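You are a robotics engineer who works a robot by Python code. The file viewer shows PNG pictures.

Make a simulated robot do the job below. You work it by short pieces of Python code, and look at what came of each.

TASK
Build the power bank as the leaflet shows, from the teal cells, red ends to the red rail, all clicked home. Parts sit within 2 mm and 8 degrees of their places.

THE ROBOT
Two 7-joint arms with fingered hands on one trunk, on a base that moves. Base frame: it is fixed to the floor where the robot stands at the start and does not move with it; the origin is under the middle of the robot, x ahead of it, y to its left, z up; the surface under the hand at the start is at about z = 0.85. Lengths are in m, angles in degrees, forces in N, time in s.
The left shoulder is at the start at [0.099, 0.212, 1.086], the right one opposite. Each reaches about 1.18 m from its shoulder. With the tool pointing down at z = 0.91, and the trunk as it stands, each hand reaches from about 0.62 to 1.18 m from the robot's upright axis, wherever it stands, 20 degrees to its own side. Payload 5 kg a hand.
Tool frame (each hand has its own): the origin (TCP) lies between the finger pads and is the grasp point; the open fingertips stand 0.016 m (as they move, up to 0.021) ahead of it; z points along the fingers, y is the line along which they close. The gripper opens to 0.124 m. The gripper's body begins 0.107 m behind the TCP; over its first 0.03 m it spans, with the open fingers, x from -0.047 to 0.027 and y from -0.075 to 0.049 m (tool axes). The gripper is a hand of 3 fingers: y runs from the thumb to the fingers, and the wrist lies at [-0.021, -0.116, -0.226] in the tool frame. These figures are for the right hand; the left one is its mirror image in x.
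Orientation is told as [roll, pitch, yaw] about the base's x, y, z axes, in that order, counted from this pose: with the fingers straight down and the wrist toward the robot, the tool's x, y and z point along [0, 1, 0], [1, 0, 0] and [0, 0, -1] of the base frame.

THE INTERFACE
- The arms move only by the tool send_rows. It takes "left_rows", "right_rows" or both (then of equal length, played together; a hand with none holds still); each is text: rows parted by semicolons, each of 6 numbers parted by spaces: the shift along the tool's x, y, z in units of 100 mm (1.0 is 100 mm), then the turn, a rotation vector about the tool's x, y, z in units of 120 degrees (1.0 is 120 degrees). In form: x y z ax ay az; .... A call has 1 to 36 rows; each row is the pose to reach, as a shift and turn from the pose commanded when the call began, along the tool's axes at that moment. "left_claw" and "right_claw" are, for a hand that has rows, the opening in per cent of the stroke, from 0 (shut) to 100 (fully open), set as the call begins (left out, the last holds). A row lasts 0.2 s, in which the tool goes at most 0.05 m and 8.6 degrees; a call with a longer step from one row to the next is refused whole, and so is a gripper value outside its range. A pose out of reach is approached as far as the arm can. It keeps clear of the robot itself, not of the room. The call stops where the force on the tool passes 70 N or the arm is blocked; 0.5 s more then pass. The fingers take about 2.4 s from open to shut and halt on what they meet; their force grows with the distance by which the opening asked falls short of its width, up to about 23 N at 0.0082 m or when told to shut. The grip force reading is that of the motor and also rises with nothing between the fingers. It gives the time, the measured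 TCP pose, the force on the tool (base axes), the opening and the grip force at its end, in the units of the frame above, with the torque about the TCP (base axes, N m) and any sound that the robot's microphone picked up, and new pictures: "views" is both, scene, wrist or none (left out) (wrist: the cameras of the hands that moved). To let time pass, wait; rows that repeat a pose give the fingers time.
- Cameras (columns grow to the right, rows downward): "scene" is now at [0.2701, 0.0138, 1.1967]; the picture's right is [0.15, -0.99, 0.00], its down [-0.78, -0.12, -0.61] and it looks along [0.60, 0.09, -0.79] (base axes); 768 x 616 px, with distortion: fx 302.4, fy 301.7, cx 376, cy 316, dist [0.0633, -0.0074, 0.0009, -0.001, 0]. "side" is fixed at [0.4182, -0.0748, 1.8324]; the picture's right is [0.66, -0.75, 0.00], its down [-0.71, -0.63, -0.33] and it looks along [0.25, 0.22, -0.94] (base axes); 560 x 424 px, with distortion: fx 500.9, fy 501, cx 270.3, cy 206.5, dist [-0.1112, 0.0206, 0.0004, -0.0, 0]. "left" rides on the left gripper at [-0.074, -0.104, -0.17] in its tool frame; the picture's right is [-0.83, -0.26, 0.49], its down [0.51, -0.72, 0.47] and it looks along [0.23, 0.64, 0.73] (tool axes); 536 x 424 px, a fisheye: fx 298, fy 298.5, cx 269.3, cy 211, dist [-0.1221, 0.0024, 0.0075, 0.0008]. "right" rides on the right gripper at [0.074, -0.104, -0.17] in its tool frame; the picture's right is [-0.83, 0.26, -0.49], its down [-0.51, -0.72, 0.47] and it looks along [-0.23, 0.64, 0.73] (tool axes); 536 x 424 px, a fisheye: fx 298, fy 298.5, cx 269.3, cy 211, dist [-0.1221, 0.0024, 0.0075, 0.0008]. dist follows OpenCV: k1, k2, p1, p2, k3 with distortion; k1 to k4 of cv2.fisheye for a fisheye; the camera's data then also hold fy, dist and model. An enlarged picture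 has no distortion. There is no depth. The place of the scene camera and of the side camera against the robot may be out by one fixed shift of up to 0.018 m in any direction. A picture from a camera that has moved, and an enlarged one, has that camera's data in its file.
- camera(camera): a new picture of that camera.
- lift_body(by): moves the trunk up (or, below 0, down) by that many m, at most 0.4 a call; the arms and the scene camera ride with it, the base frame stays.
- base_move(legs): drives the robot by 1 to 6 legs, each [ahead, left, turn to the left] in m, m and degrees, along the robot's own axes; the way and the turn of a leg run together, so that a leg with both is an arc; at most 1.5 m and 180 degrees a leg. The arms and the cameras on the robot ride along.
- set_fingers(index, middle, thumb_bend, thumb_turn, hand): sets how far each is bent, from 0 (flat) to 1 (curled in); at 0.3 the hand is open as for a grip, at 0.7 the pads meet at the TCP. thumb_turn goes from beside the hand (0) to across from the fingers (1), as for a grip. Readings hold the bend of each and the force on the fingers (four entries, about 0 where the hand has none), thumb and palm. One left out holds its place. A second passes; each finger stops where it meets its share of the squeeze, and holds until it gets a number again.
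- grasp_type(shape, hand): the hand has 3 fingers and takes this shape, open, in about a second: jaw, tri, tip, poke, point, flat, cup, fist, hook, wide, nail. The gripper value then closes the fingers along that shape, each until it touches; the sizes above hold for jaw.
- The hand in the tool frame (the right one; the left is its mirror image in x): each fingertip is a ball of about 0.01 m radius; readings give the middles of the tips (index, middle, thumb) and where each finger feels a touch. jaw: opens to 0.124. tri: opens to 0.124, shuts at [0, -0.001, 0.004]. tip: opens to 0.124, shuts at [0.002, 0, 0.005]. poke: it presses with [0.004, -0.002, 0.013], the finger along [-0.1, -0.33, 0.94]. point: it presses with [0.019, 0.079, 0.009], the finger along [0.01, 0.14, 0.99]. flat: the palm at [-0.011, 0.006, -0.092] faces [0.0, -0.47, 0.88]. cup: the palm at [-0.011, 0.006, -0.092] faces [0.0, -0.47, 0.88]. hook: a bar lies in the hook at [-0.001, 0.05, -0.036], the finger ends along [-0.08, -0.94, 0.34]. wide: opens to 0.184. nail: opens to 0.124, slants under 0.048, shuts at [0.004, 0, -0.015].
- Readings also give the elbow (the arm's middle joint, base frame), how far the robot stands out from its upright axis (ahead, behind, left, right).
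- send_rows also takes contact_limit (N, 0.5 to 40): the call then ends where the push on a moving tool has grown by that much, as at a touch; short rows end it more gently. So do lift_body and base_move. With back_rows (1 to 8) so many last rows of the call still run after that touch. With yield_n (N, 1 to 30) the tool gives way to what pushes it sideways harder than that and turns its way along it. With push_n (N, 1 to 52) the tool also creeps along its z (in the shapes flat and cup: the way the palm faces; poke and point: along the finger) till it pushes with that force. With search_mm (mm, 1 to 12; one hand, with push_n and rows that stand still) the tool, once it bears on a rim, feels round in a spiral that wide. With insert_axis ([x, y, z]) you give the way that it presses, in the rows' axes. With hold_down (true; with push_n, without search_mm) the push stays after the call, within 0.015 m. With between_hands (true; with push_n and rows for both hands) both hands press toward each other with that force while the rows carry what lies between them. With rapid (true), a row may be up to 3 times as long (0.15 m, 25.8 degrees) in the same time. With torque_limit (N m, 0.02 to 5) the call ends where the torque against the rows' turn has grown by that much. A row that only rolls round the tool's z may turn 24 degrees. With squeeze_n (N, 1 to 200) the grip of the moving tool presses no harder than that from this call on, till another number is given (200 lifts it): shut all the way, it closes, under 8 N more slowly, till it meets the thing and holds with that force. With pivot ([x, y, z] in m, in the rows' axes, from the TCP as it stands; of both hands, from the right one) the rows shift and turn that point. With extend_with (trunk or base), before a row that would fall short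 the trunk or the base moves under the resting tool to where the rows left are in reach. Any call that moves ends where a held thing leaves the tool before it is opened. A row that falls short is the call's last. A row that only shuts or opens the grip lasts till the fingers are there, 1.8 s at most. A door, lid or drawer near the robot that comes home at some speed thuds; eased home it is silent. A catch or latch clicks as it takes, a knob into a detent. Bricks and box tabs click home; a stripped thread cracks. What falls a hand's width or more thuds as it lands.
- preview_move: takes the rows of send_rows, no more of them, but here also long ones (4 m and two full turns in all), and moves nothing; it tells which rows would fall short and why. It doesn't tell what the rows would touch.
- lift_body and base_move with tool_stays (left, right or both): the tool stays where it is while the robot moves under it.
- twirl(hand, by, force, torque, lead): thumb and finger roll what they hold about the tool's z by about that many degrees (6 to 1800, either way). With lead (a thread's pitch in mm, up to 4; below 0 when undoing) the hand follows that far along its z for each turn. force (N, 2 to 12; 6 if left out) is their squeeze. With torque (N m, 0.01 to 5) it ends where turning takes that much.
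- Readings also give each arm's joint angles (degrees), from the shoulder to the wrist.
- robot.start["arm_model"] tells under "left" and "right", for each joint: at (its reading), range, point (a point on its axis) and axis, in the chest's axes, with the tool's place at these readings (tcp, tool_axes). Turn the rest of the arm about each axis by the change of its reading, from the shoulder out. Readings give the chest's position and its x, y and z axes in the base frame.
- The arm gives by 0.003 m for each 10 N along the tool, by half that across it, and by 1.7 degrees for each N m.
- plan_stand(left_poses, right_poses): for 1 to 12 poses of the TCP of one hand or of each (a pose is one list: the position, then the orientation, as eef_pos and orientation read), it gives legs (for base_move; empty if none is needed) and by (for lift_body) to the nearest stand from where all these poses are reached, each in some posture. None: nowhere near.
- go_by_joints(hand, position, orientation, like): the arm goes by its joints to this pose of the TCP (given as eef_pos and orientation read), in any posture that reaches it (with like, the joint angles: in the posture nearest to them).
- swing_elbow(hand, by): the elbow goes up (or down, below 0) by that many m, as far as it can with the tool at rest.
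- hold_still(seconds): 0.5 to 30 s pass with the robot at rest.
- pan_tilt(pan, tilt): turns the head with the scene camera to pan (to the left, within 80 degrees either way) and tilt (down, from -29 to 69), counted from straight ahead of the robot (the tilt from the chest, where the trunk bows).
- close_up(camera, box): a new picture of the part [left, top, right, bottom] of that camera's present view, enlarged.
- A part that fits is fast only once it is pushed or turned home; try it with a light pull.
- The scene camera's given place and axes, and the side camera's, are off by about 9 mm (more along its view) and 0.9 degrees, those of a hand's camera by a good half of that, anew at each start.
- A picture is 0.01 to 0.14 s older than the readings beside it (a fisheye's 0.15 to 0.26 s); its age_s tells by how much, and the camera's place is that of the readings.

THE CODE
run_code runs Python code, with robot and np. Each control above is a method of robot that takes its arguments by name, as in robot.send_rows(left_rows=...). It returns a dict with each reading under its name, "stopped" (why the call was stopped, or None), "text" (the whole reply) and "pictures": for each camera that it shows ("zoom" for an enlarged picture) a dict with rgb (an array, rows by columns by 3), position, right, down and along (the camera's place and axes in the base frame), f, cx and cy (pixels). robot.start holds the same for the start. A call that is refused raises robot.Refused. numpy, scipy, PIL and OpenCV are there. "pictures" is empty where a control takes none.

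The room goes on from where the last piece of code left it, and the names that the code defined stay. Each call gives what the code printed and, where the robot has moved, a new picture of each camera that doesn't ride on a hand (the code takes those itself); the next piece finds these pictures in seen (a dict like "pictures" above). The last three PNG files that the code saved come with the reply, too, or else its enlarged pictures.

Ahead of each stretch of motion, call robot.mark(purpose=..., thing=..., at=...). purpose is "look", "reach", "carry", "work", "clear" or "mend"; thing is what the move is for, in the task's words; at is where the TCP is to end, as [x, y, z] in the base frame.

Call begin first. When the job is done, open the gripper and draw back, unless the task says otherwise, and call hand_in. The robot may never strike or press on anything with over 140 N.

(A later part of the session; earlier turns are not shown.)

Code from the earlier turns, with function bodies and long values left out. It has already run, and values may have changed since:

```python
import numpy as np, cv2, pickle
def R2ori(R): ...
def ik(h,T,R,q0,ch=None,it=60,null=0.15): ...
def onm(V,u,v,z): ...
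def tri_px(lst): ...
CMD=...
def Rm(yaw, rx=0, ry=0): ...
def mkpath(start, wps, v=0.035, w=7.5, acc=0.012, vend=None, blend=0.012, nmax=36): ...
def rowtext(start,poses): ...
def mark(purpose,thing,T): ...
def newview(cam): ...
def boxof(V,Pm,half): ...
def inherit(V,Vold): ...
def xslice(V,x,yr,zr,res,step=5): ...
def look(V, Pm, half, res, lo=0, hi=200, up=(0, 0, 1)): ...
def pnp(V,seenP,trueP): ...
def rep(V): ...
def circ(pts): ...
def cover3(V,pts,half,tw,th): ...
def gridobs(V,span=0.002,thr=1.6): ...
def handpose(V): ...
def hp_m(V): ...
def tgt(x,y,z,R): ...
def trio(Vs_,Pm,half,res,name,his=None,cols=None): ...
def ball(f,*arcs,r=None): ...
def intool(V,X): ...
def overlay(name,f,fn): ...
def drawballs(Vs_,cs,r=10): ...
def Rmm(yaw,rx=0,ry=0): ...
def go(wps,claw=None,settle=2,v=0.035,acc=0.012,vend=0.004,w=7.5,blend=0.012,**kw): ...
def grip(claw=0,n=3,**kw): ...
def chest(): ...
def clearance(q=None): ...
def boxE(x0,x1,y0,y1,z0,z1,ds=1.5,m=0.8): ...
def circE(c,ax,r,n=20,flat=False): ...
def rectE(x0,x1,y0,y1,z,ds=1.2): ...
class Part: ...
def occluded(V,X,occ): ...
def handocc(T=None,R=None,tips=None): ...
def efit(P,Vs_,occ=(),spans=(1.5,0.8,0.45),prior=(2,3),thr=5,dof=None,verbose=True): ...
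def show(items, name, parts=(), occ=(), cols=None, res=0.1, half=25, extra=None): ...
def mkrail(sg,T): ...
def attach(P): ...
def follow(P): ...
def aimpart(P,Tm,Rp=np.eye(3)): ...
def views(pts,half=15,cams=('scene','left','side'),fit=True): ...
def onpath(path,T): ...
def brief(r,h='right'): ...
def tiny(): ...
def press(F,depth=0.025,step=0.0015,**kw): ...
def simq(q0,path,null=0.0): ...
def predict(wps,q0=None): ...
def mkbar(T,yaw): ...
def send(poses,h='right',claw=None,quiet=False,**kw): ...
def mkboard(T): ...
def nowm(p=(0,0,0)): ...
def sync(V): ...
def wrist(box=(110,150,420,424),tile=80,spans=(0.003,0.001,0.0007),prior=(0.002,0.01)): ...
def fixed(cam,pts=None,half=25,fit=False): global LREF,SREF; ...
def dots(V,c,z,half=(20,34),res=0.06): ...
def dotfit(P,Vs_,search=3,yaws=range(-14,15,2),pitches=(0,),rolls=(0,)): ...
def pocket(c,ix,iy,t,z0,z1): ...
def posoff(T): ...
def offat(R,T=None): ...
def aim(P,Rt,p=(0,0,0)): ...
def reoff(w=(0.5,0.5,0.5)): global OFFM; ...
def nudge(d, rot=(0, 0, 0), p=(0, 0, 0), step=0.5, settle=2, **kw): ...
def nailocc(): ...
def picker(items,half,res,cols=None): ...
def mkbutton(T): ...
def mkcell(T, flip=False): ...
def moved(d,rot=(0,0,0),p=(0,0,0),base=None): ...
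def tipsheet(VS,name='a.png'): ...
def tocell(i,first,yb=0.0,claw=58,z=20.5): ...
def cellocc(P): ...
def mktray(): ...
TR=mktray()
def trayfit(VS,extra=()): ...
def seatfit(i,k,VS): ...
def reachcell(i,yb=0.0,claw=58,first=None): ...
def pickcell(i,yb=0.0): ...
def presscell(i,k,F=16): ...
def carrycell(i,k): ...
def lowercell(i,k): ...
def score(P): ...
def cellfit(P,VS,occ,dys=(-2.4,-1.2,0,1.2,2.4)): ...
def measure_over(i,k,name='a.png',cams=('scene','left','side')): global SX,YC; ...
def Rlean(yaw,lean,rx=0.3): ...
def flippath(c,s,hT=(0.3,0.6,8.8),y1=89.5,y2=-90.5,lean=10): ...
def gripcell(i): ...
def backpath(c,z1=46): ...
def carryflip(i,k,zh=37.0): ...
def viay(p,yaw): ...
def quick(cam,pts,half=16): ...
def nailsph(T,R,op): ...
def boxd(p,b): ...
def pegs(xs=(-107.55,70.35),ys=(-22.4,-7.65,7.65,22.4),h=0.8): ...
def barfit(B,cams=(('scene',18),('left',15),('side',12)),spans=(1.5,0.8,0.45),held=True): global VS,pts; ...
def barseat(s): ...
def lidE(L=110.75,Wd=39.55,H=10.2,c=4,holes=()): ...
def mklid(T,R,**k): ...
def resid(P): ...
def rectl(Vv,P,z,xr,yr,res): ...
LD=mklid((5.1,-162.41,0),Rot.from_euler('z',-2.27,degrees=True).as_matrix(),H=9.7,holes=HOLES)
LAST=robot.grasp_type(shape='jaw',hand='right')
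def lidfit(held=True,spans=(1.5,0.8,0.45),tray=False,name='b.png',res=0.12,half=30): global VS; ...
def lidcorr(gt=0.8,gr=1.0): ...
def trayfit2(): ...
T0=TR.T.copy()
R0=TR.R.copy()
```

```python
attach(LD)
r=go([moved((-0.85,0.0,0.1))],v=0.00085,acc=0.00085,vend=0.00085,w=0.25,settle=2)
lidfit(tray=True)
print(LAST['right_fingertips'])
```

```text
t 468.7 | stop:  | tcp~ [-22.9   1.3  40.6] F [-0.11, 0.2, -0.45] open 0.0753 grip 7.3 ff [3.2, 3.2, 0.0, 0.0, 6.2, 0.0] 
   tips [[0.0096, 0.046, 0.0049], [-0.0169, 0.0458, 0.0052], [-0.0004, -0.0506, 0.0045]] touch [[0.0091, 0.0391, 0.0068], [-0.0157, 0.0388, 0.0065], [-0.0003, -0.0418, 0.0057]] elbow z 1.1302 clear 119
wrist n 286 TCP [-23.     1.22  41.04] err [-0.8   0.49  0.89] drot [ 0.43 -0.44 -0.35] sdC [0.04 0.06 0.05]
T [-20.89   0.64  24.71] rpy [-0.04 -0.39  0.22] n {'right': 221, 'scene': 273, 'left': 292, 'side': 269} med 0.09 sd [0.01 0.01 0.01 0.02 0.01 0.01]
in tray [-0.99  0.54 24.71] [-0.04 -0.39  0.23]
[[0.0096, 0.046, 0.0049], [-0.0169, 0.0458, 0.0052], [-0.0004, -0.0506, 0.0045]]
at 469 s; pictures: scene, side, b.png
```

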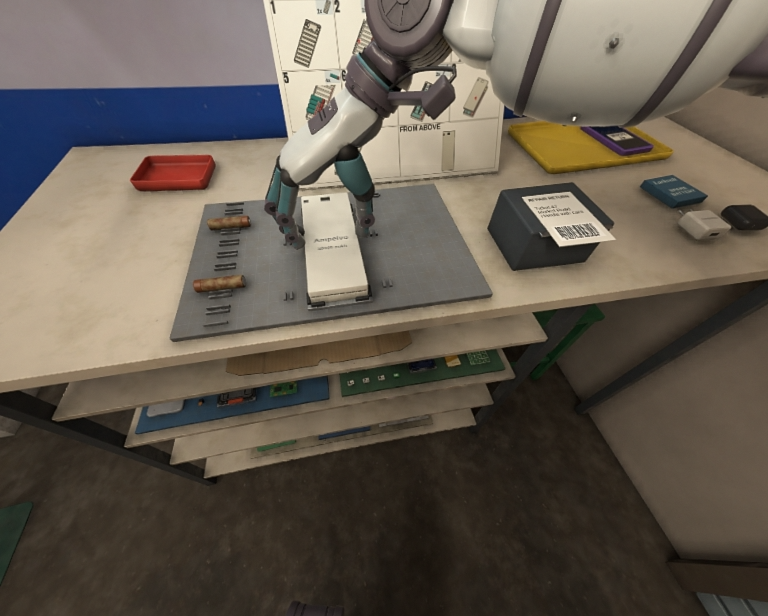

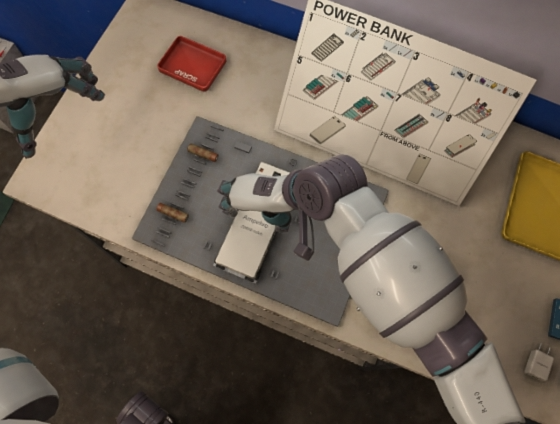

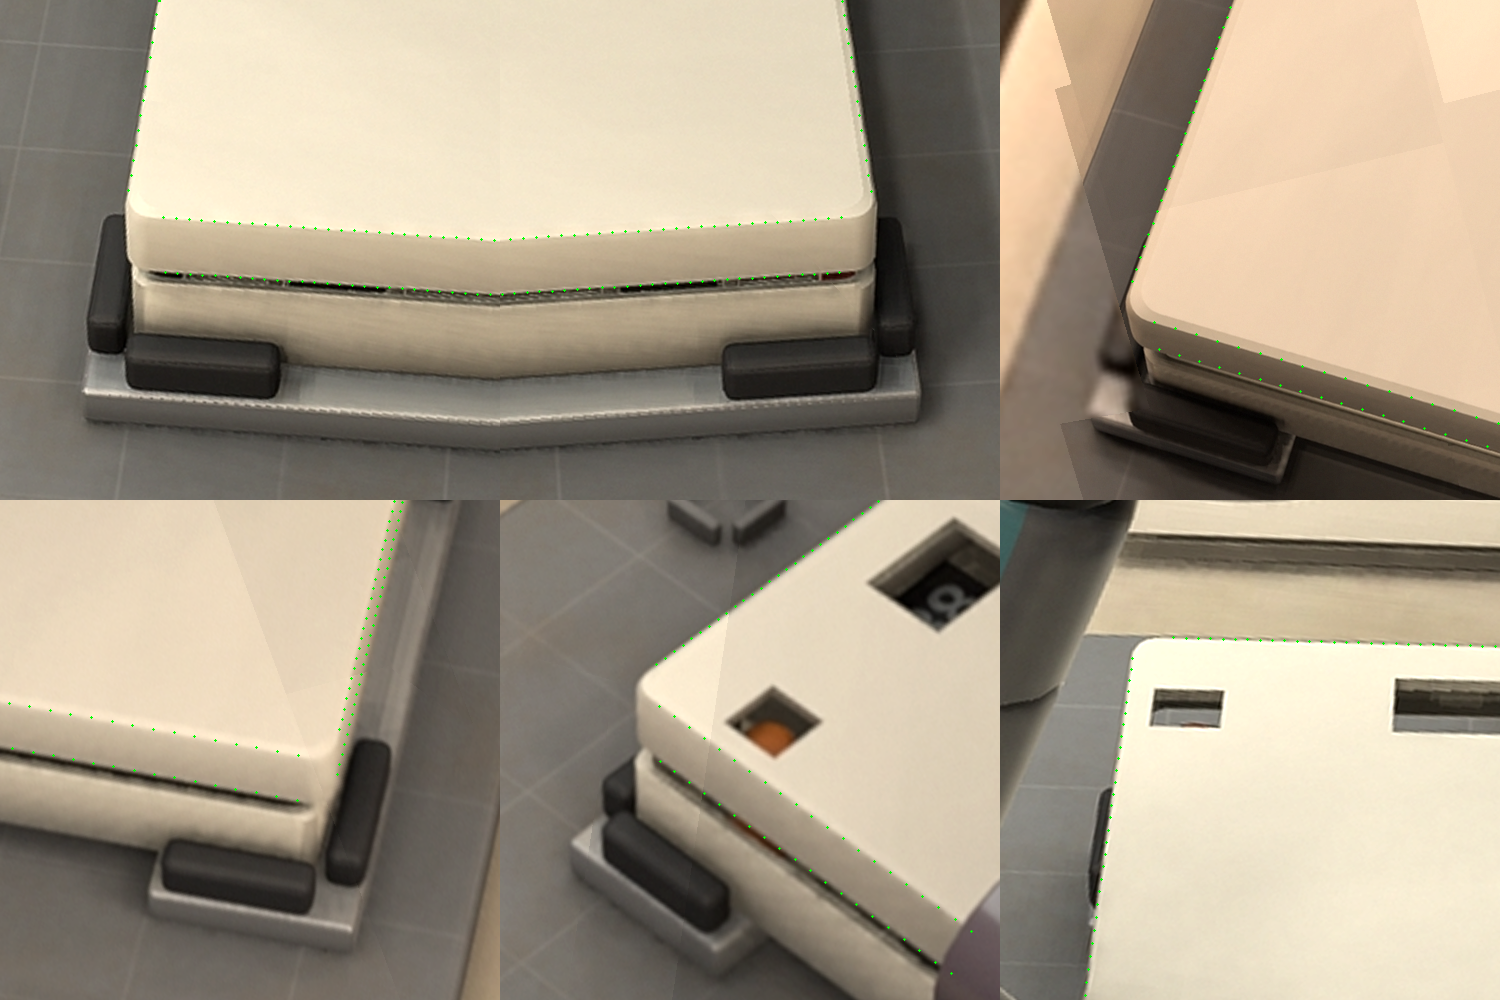

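```python
attach(LD)
r=go([moved((0.1,-0.1,-1.0),(0,0,-0.15),LD.hT),moved((1.0,-0.15,-1.9),(0,0,-0.2),LD.hT)],v=0.0006,acc=0.0006,vend=0.0006,w=0.25,blend=0.0001,settle=2,contact_limit=3)
lidfit(tray=True)
print(LAST['right_fingertips'])
```

```text
t 470.5 | stop:  | tcp~ [-22.    2.   38.7] F [-0.27, 0.77, -0.43] open 0.0753 grip 7.2 ff [3.9, 2.9, 0.0, 0.1, 5.7, 0.1] 
   tips [[0.0081, 0.0458, 0.0049], [-0.0169, 0.0458, 0.0052], [-0.0004, -0.0506, 0.0045]] touch [[0.0079, 0.0395, 0.006], [-0.0157, 0.0379, 0.0053], [0.0001, -0.0409, 0.0054]] elbow z 1.1248 clear 117
wrist n 288 TCP [-21.88   1.    39.48] err [-0.68  0.41  1.23] drot [ 0.43 -0.42 -0.07] sdC [0.04 0.05 0.04]
T [-19.89   0.38  23.13] rpy [ 0.04  0.05 -0.1 ] n {'right': 220, 'scene': 273, 'left': 304, 'side': 281} med 0.09 sd [0.01 0.01 0.01 0.02 0.01 0.01]
in tray [ 0.01  0.28 23.13] [ 0.04  0.05 -0.09]
[[0.0081, 0.0458, 0.0049], [-0.0169, 0.0458, 0.0052], [-0.0004, -0.0506, 0.0045]]
at 471 s; pictures: scene, side, b.png
```

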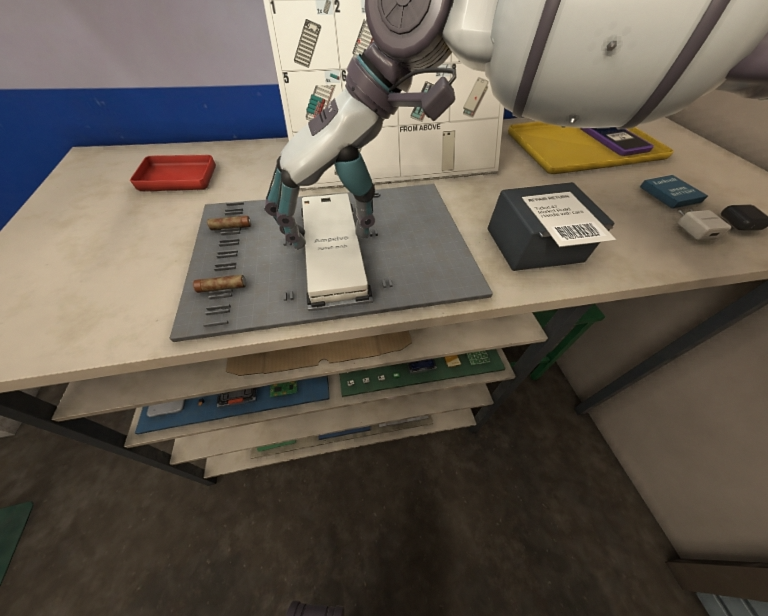

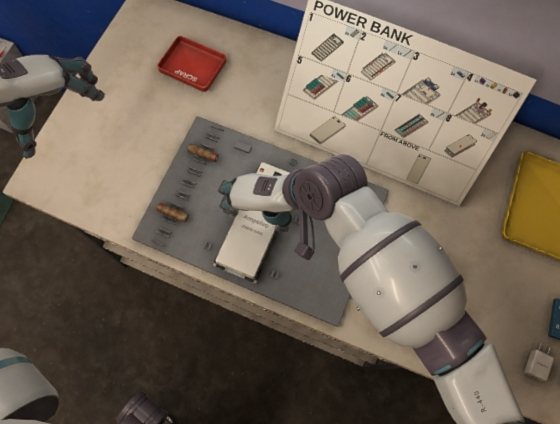

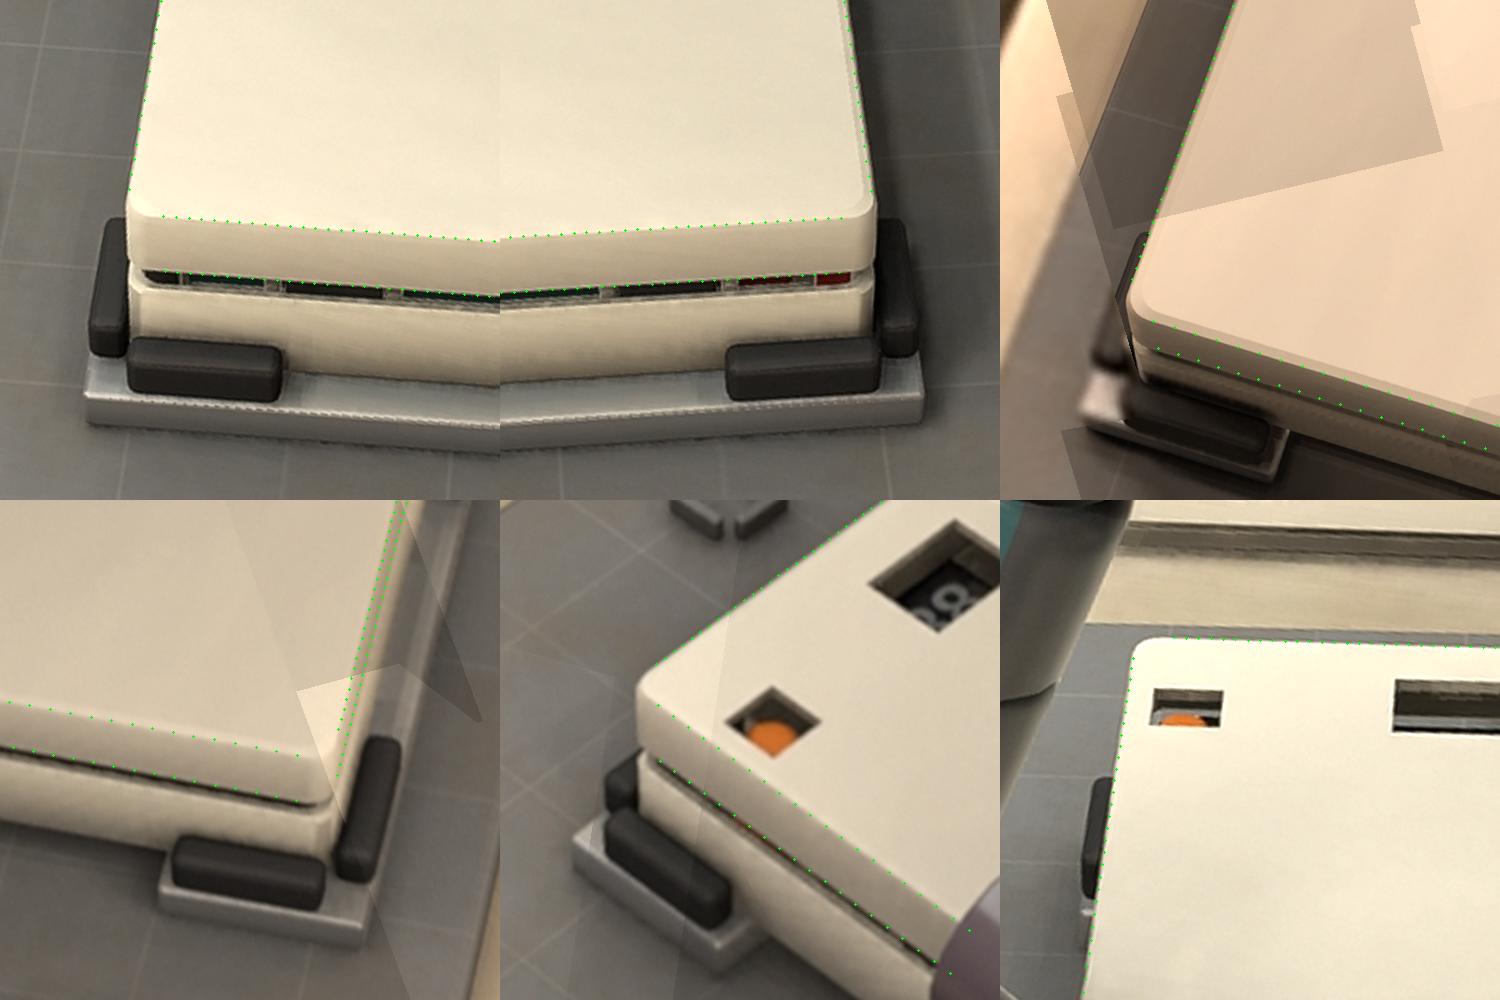

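```python
attach(LD)
r=go([moved((0.2,0,-4.8))],v=0.0007,acc=0.0007,vend=0.0007,w=0.25,settle=1,contact_limit=3)
lidfit(tray=True,spans=(2,1.2,0.8,0.45))
print(LAST['right_fingertips'])
```

```text
t 472.5 | stop: stopped in row 7 (right hand): the force on the tool changed by as much as was asked; the commanded pose now lies on the row's line, as far along as t | tcp~ [-21.1  -0.2  37.4] F [-0.5, 0.6, -0.5] open 0.0753 grip 7.5 ff [3.5, 2.7, 0.0, 0.0, 6.1, 0.0] 
   tips [[0.0081, 0.0458, 0.0049], [-0.0169, 0.0458, 0.0052], [-0.0004, -0.0506, 0.0045]] touch [[0.0081, 0.0392, 0.006], [-0.0153, 0.0386, 0.0058], [-0.0002, -0.0409, 0.0061]] elbow z 1.1285 clear 114
   >> ['heard: snap']
wrist n 284 TCP [-22.     1.2   36.41] err [-0.83  0.61 -1.02] drot [ 0.39 -0.38 -0.18] sdC [0.04 0.05 0.04]
T [-19.93   0.49  20.05] rpy [ 0.01  0.07 -0.12] n {'right': 221, 'scene': 273, 'left': 297, 'side': 278} med 0.08 sd [0.01 0.01 0.01 0.02 0.01 0.01]
in tray [-0.03  0.39 20.05] [ 0.01  0.07 -0.11]
[[0.0081, 0.0458, 0.0049], [-0.0169, 0.0458, 0.0052], [-0.0004, -0.0506, 0.0045]]
at 472 s; pictures: scene, side, b.png
```

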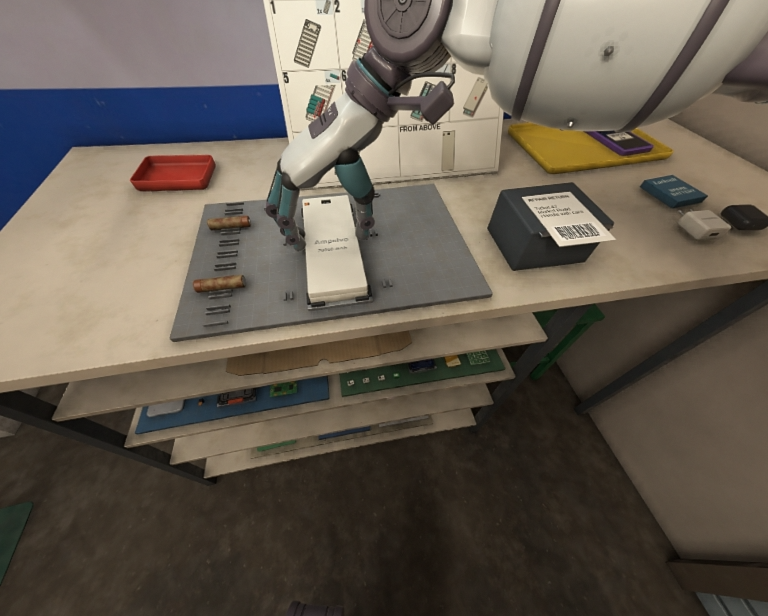

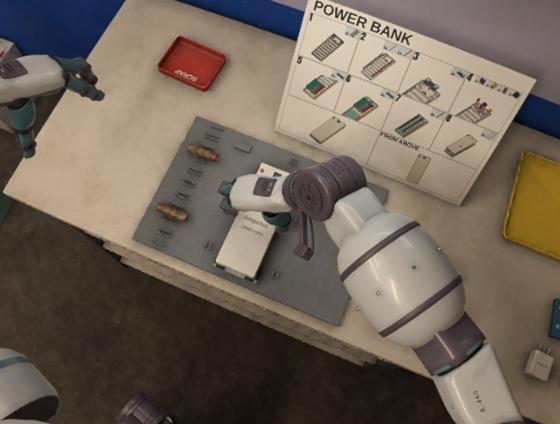

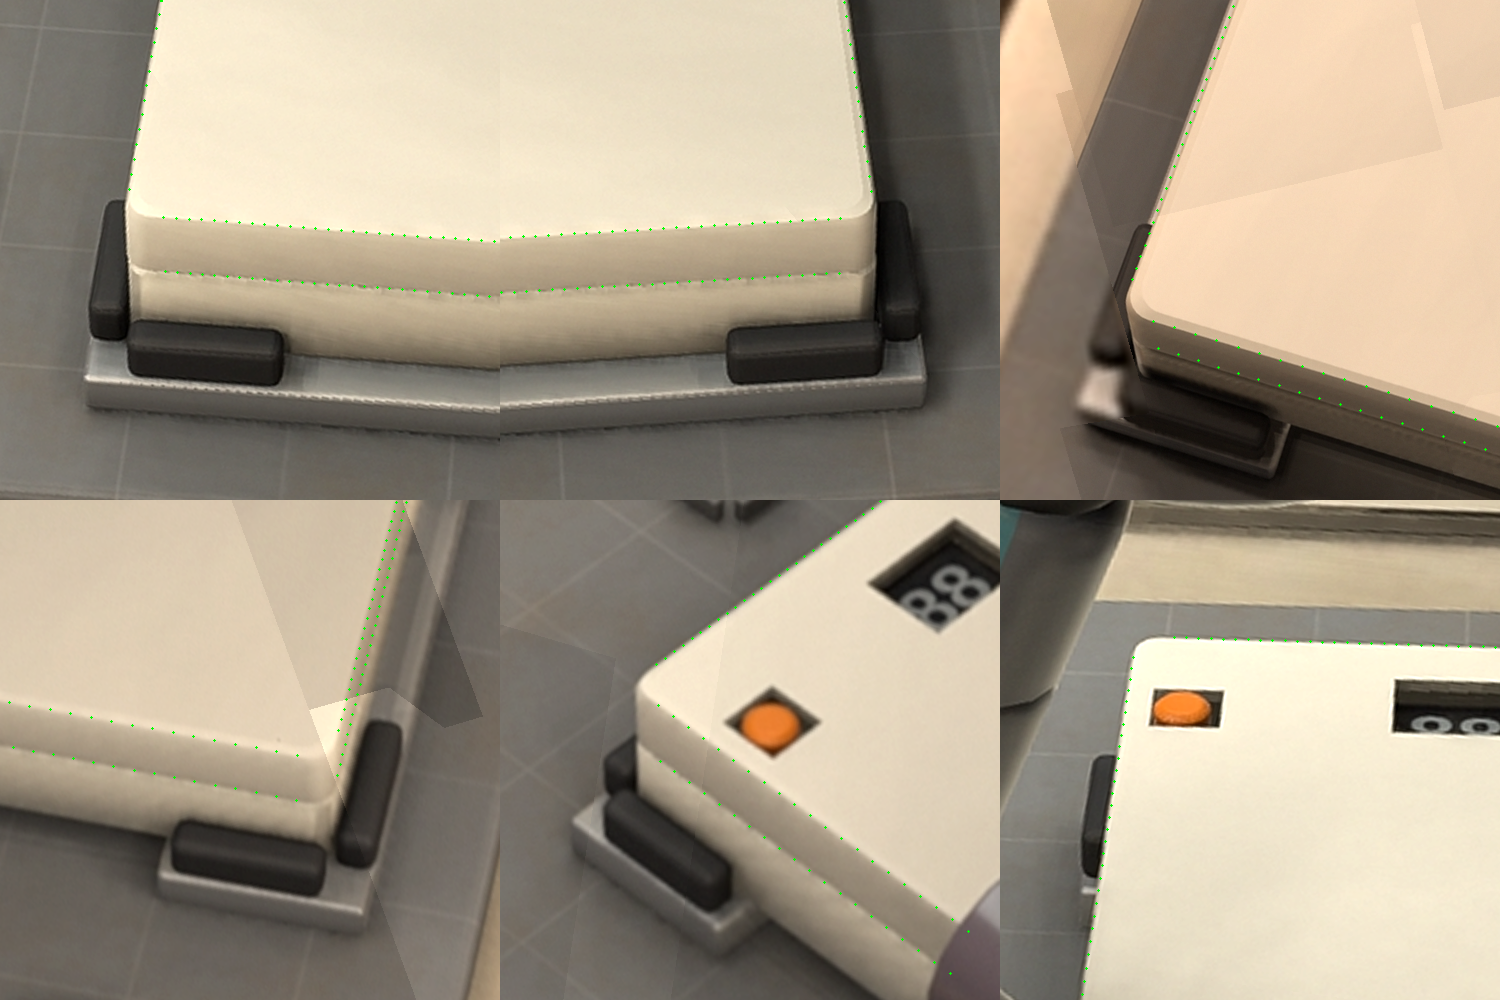

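```python
mark('work','lid (light pull to check the catch)',moved((0,0,1))[0])
r=send([moved((0,0,0.35*k)) for k in range(1,9)],contact_limit=1.5)
lidfit(held=False,tray=True,spans=(2,1.2,0.8,0.45))
```

```text
t 473.9 | stop: stopped in row 4 (right hand): the force on the tool changed by as much as was asked; the commanded pose now lies on the row's line, as far along as t | tcp~ [-22.2   1.2  38.3] F [-0.8, -0.2, 0.7] open 0.0754 grip 7.1 ff [3.3, 2.4, 0.1, 0.0, 6.0, 0.0] 
   tips [[0.0081, 0.0458, 0.0049], [-0.016, 0.0458, 0.0041], [0.0007, -0.0491, 0.0041]] touch [[0.0074, 0.0393, 0.0064], [-0.0158, 0.0385, 0.007], [-0.0002, -0.0414, 0.0075]] elbow z 1.1285 clear 115
wrist n 290 TCP [-22.14   1.1   37.59] err [-1.01  0.5  -0.72] drot [ 0.39 -0.45 -0.19] sdC [0.04 0.05 0.04]
T [-19.91   0.48  20.05] rpy [ 0.02  0.08 -0.12] n {'right': 218, 'scene': 268, 'left': 294, 'side': 273} med 0.07 sd [0.01 0.01 0.01 0.02 0.01 0.01]
in tray [-0.01  0.38 20.05] [ 0.02  0.08 -0.1 ]
at 474 s; pictures: scene, side, b.png
```

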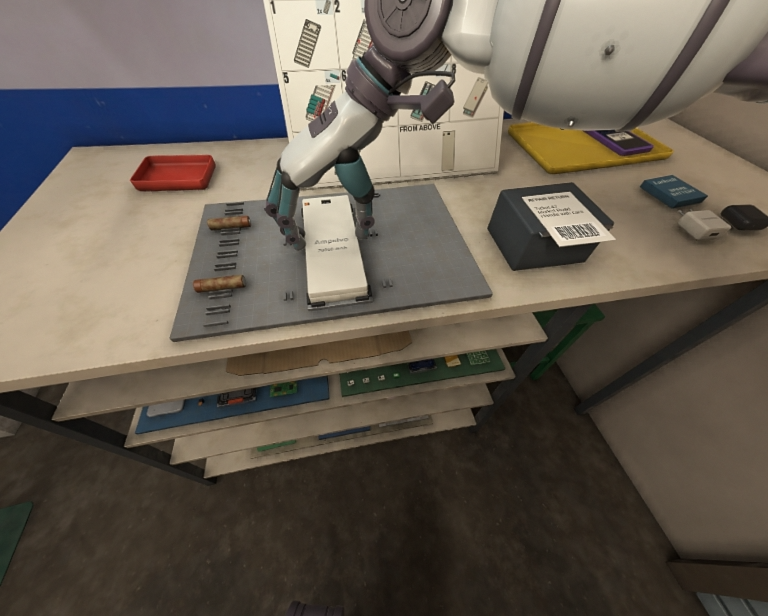

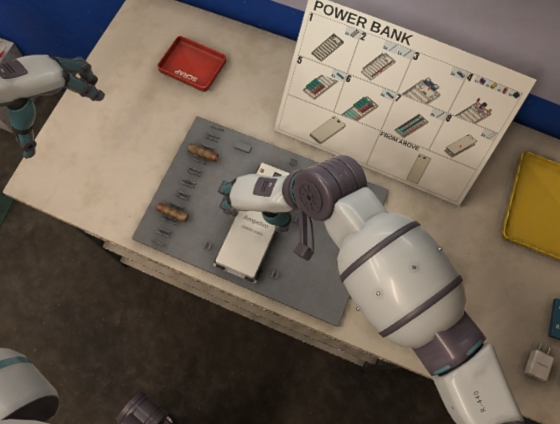

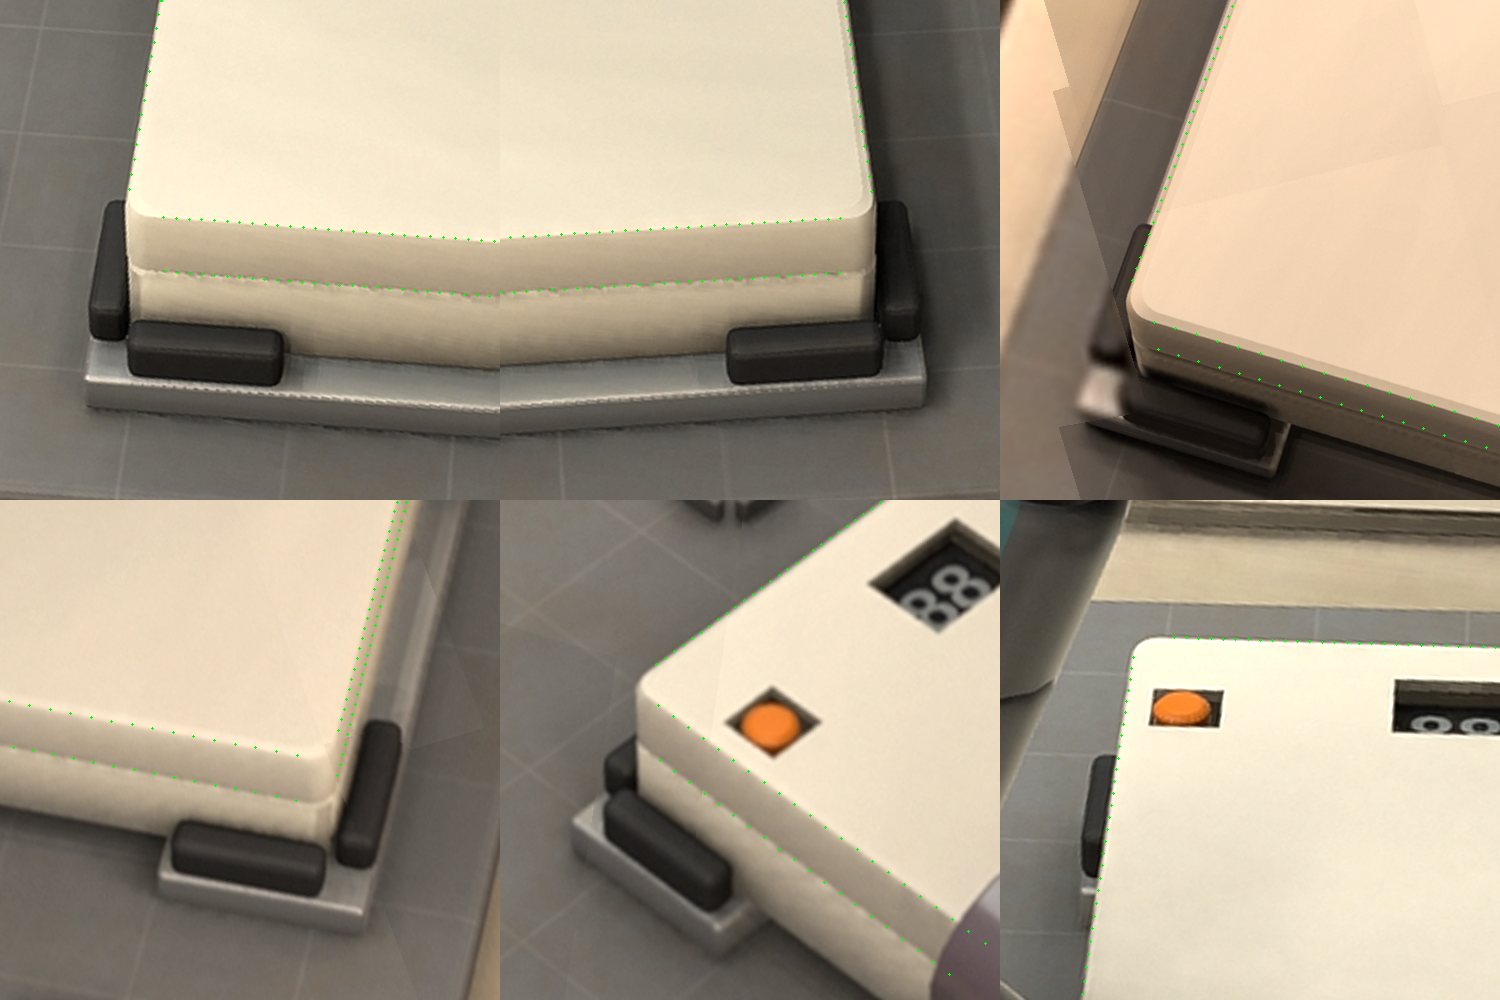

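```python
wps=[moved((0,0,35)),moved((-50,-60,190))]
predict(wps)
mark('clear','power bank',wps[-1][0])
r=send([tuple(CMD['right'])]*2,claw=96,quiet=True)
r=go(wps,v=0.028,acc=0.006,vend=0.004,blend=0.015)
ps=[LD.pt(np.array([[x,y,0.]]))[0] for x in (-105,-50,0,50,100) for y in (-33,33)]
VF=[fixed('scene',ps,22,fit=True),fixed('left',ps,17,fit=True),fixed('side',ps,14)]
efit(LD,VF,(),spans=(0.8,0.45))
show([(VF[0],np.array([-90,0,22.])),(VF[0],np.array([50,0,28.])),(VF[1],np.array([-80,10,22.])),(VF[1],np.array([45,10,22.]))],'b.png',cols=2,res=0.2,half=62)
print(r['text'][:900])
```

```text
pred q [141.  31. -83. 101. 128. -73. -37.] elbow z 1.218 min clear 131 min margin 29 err 0.0000
t 479.0 | stop:  | tcp~ [-70.2 -58.3 226.3] F [0.29, 0.07, 0.16] open 0.1153 grip 0.0 ff [0.1, 0.1, 0.1, 0.1, 0.1, 0.0] 
   tips [[0.0085, 0.0688, 0.0036], [-0.0159, 0.0692, 0.0047], [-0.0004, -0.0707, 0.0031]] touch None elbow z 1.2117 clear 256
T [-19.93   0.45  20.12] rpy [-0.16  0.07 -0.2 ] n {'scene': 316, 'left': 393, 'side': 245} med 0.06 sd [0.01 0.01 0.02 0.02 0.01 0.01]
time_s: 479.0
left_eef_pos: [0.4999, 0.4457, 1.1079]
left_orientation: [0.0, 0.0, 0.0]
left_ft_force: [-1.3, -0.2, 0.2]
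left_mean force: [-0.16, -0.08, 0.05]
left_torque: [-0.02, 0.01, 0.01]
left_opening: 0.1236
left_gripper_force: 0.1
left_shape: jaw
left_bend: [0.3, 0.3, 0.3, 0.97]
left_finger forces: [0.0, 0.0, 0.0, 0.0, 0.0, 0.0]
left_fingertips: [[-0.0092, 0.0702, 0.0046], [0.016, 0.0708, 0.0044], [0.0005, -0.0723, 0.0022]]
left_joint angles: [38.7, 81.2, 40.5, 130.5, 88.6, -99.6, 35.0]
left_elbow: [0.1292, 0.6867, 1.0472]
right_eef_pos: [0.6106, 0.0763, 1.086]
right_orientation: [-0.4, 0.0, 108.8]
right_ft_force: [-0.2, -1.2, 0.3]
right_mean force: [0.29, 0.07, 0.16]
right_torque: [-0.04, -0.02, -0.01]
right_opening: 0.1153
right_gripper_force: 0.0
right_shape: jaw
right_bend: [0.32, 0.32, 0.33, 0.98]
right_finger forces: [0.1, 0.1, 0.1, 0.1, 0.1, 0.0]
right_fingertips: [[0.0085, 0
at 479 s; pictures: scene, side, b.png
```

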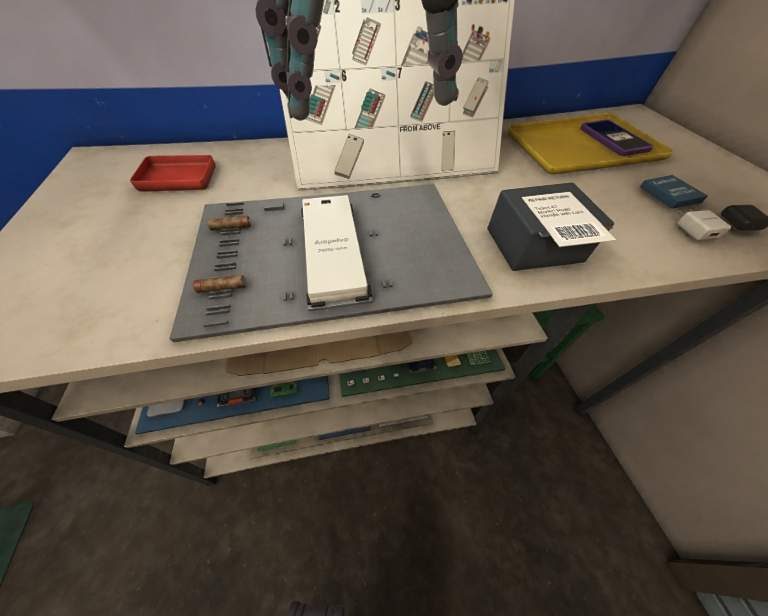

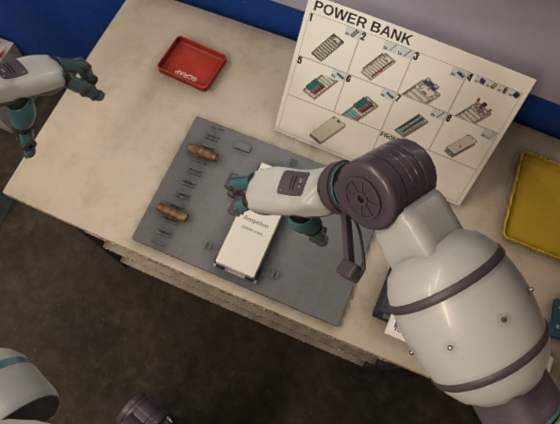

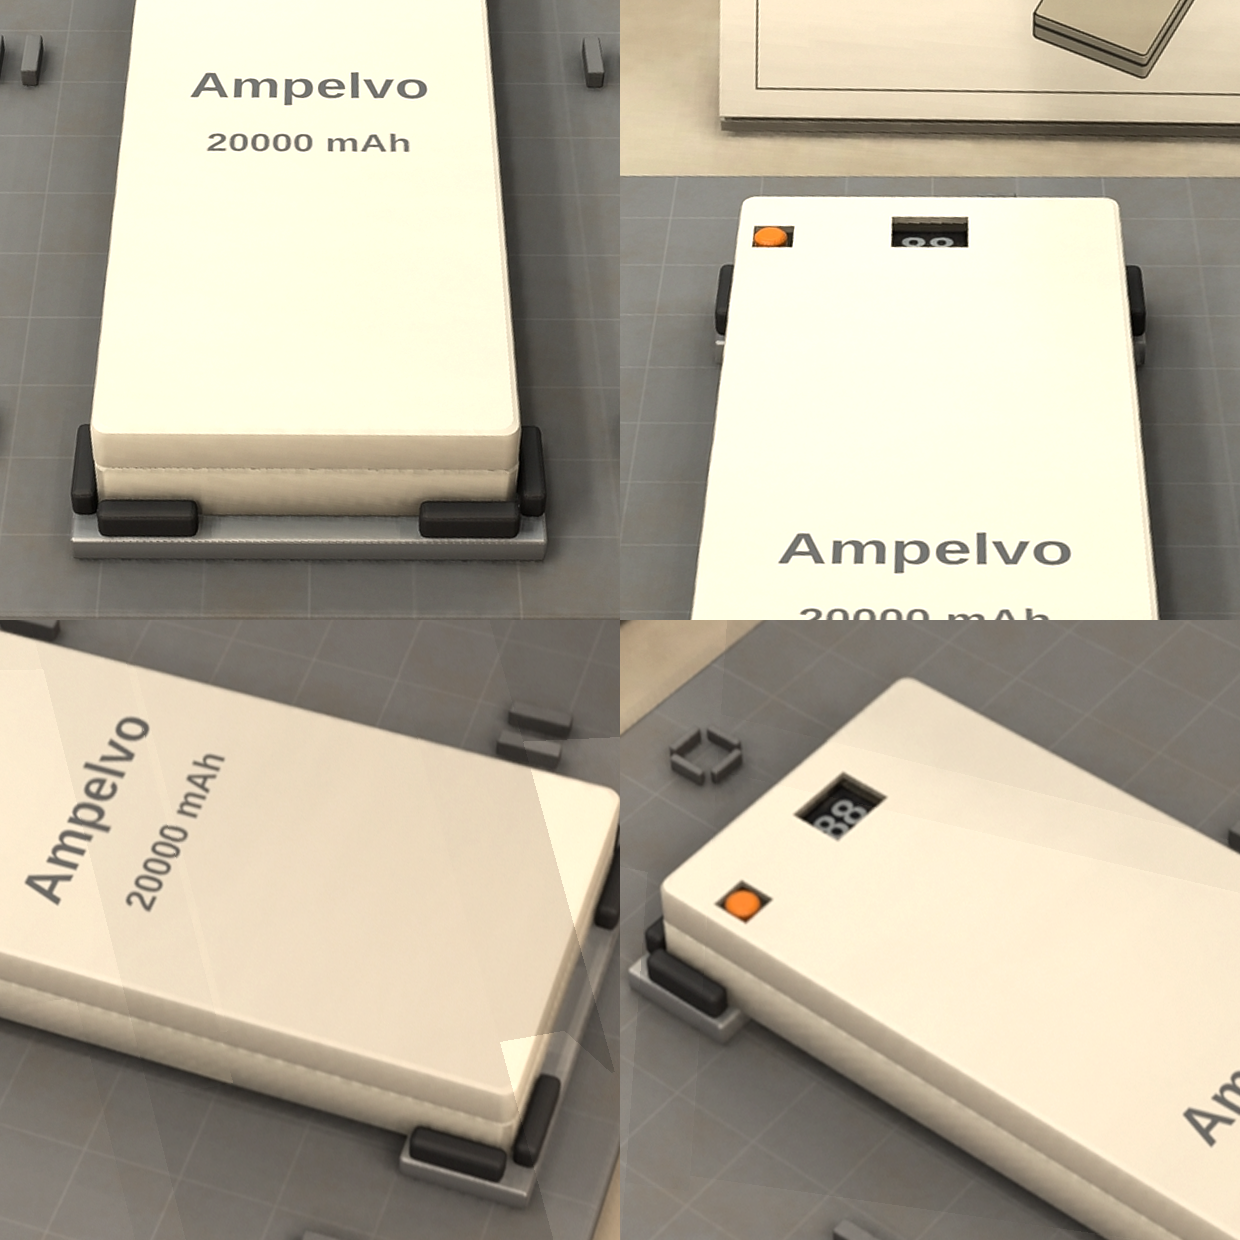

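Request:
hand_in()

```text
Handed in.
```

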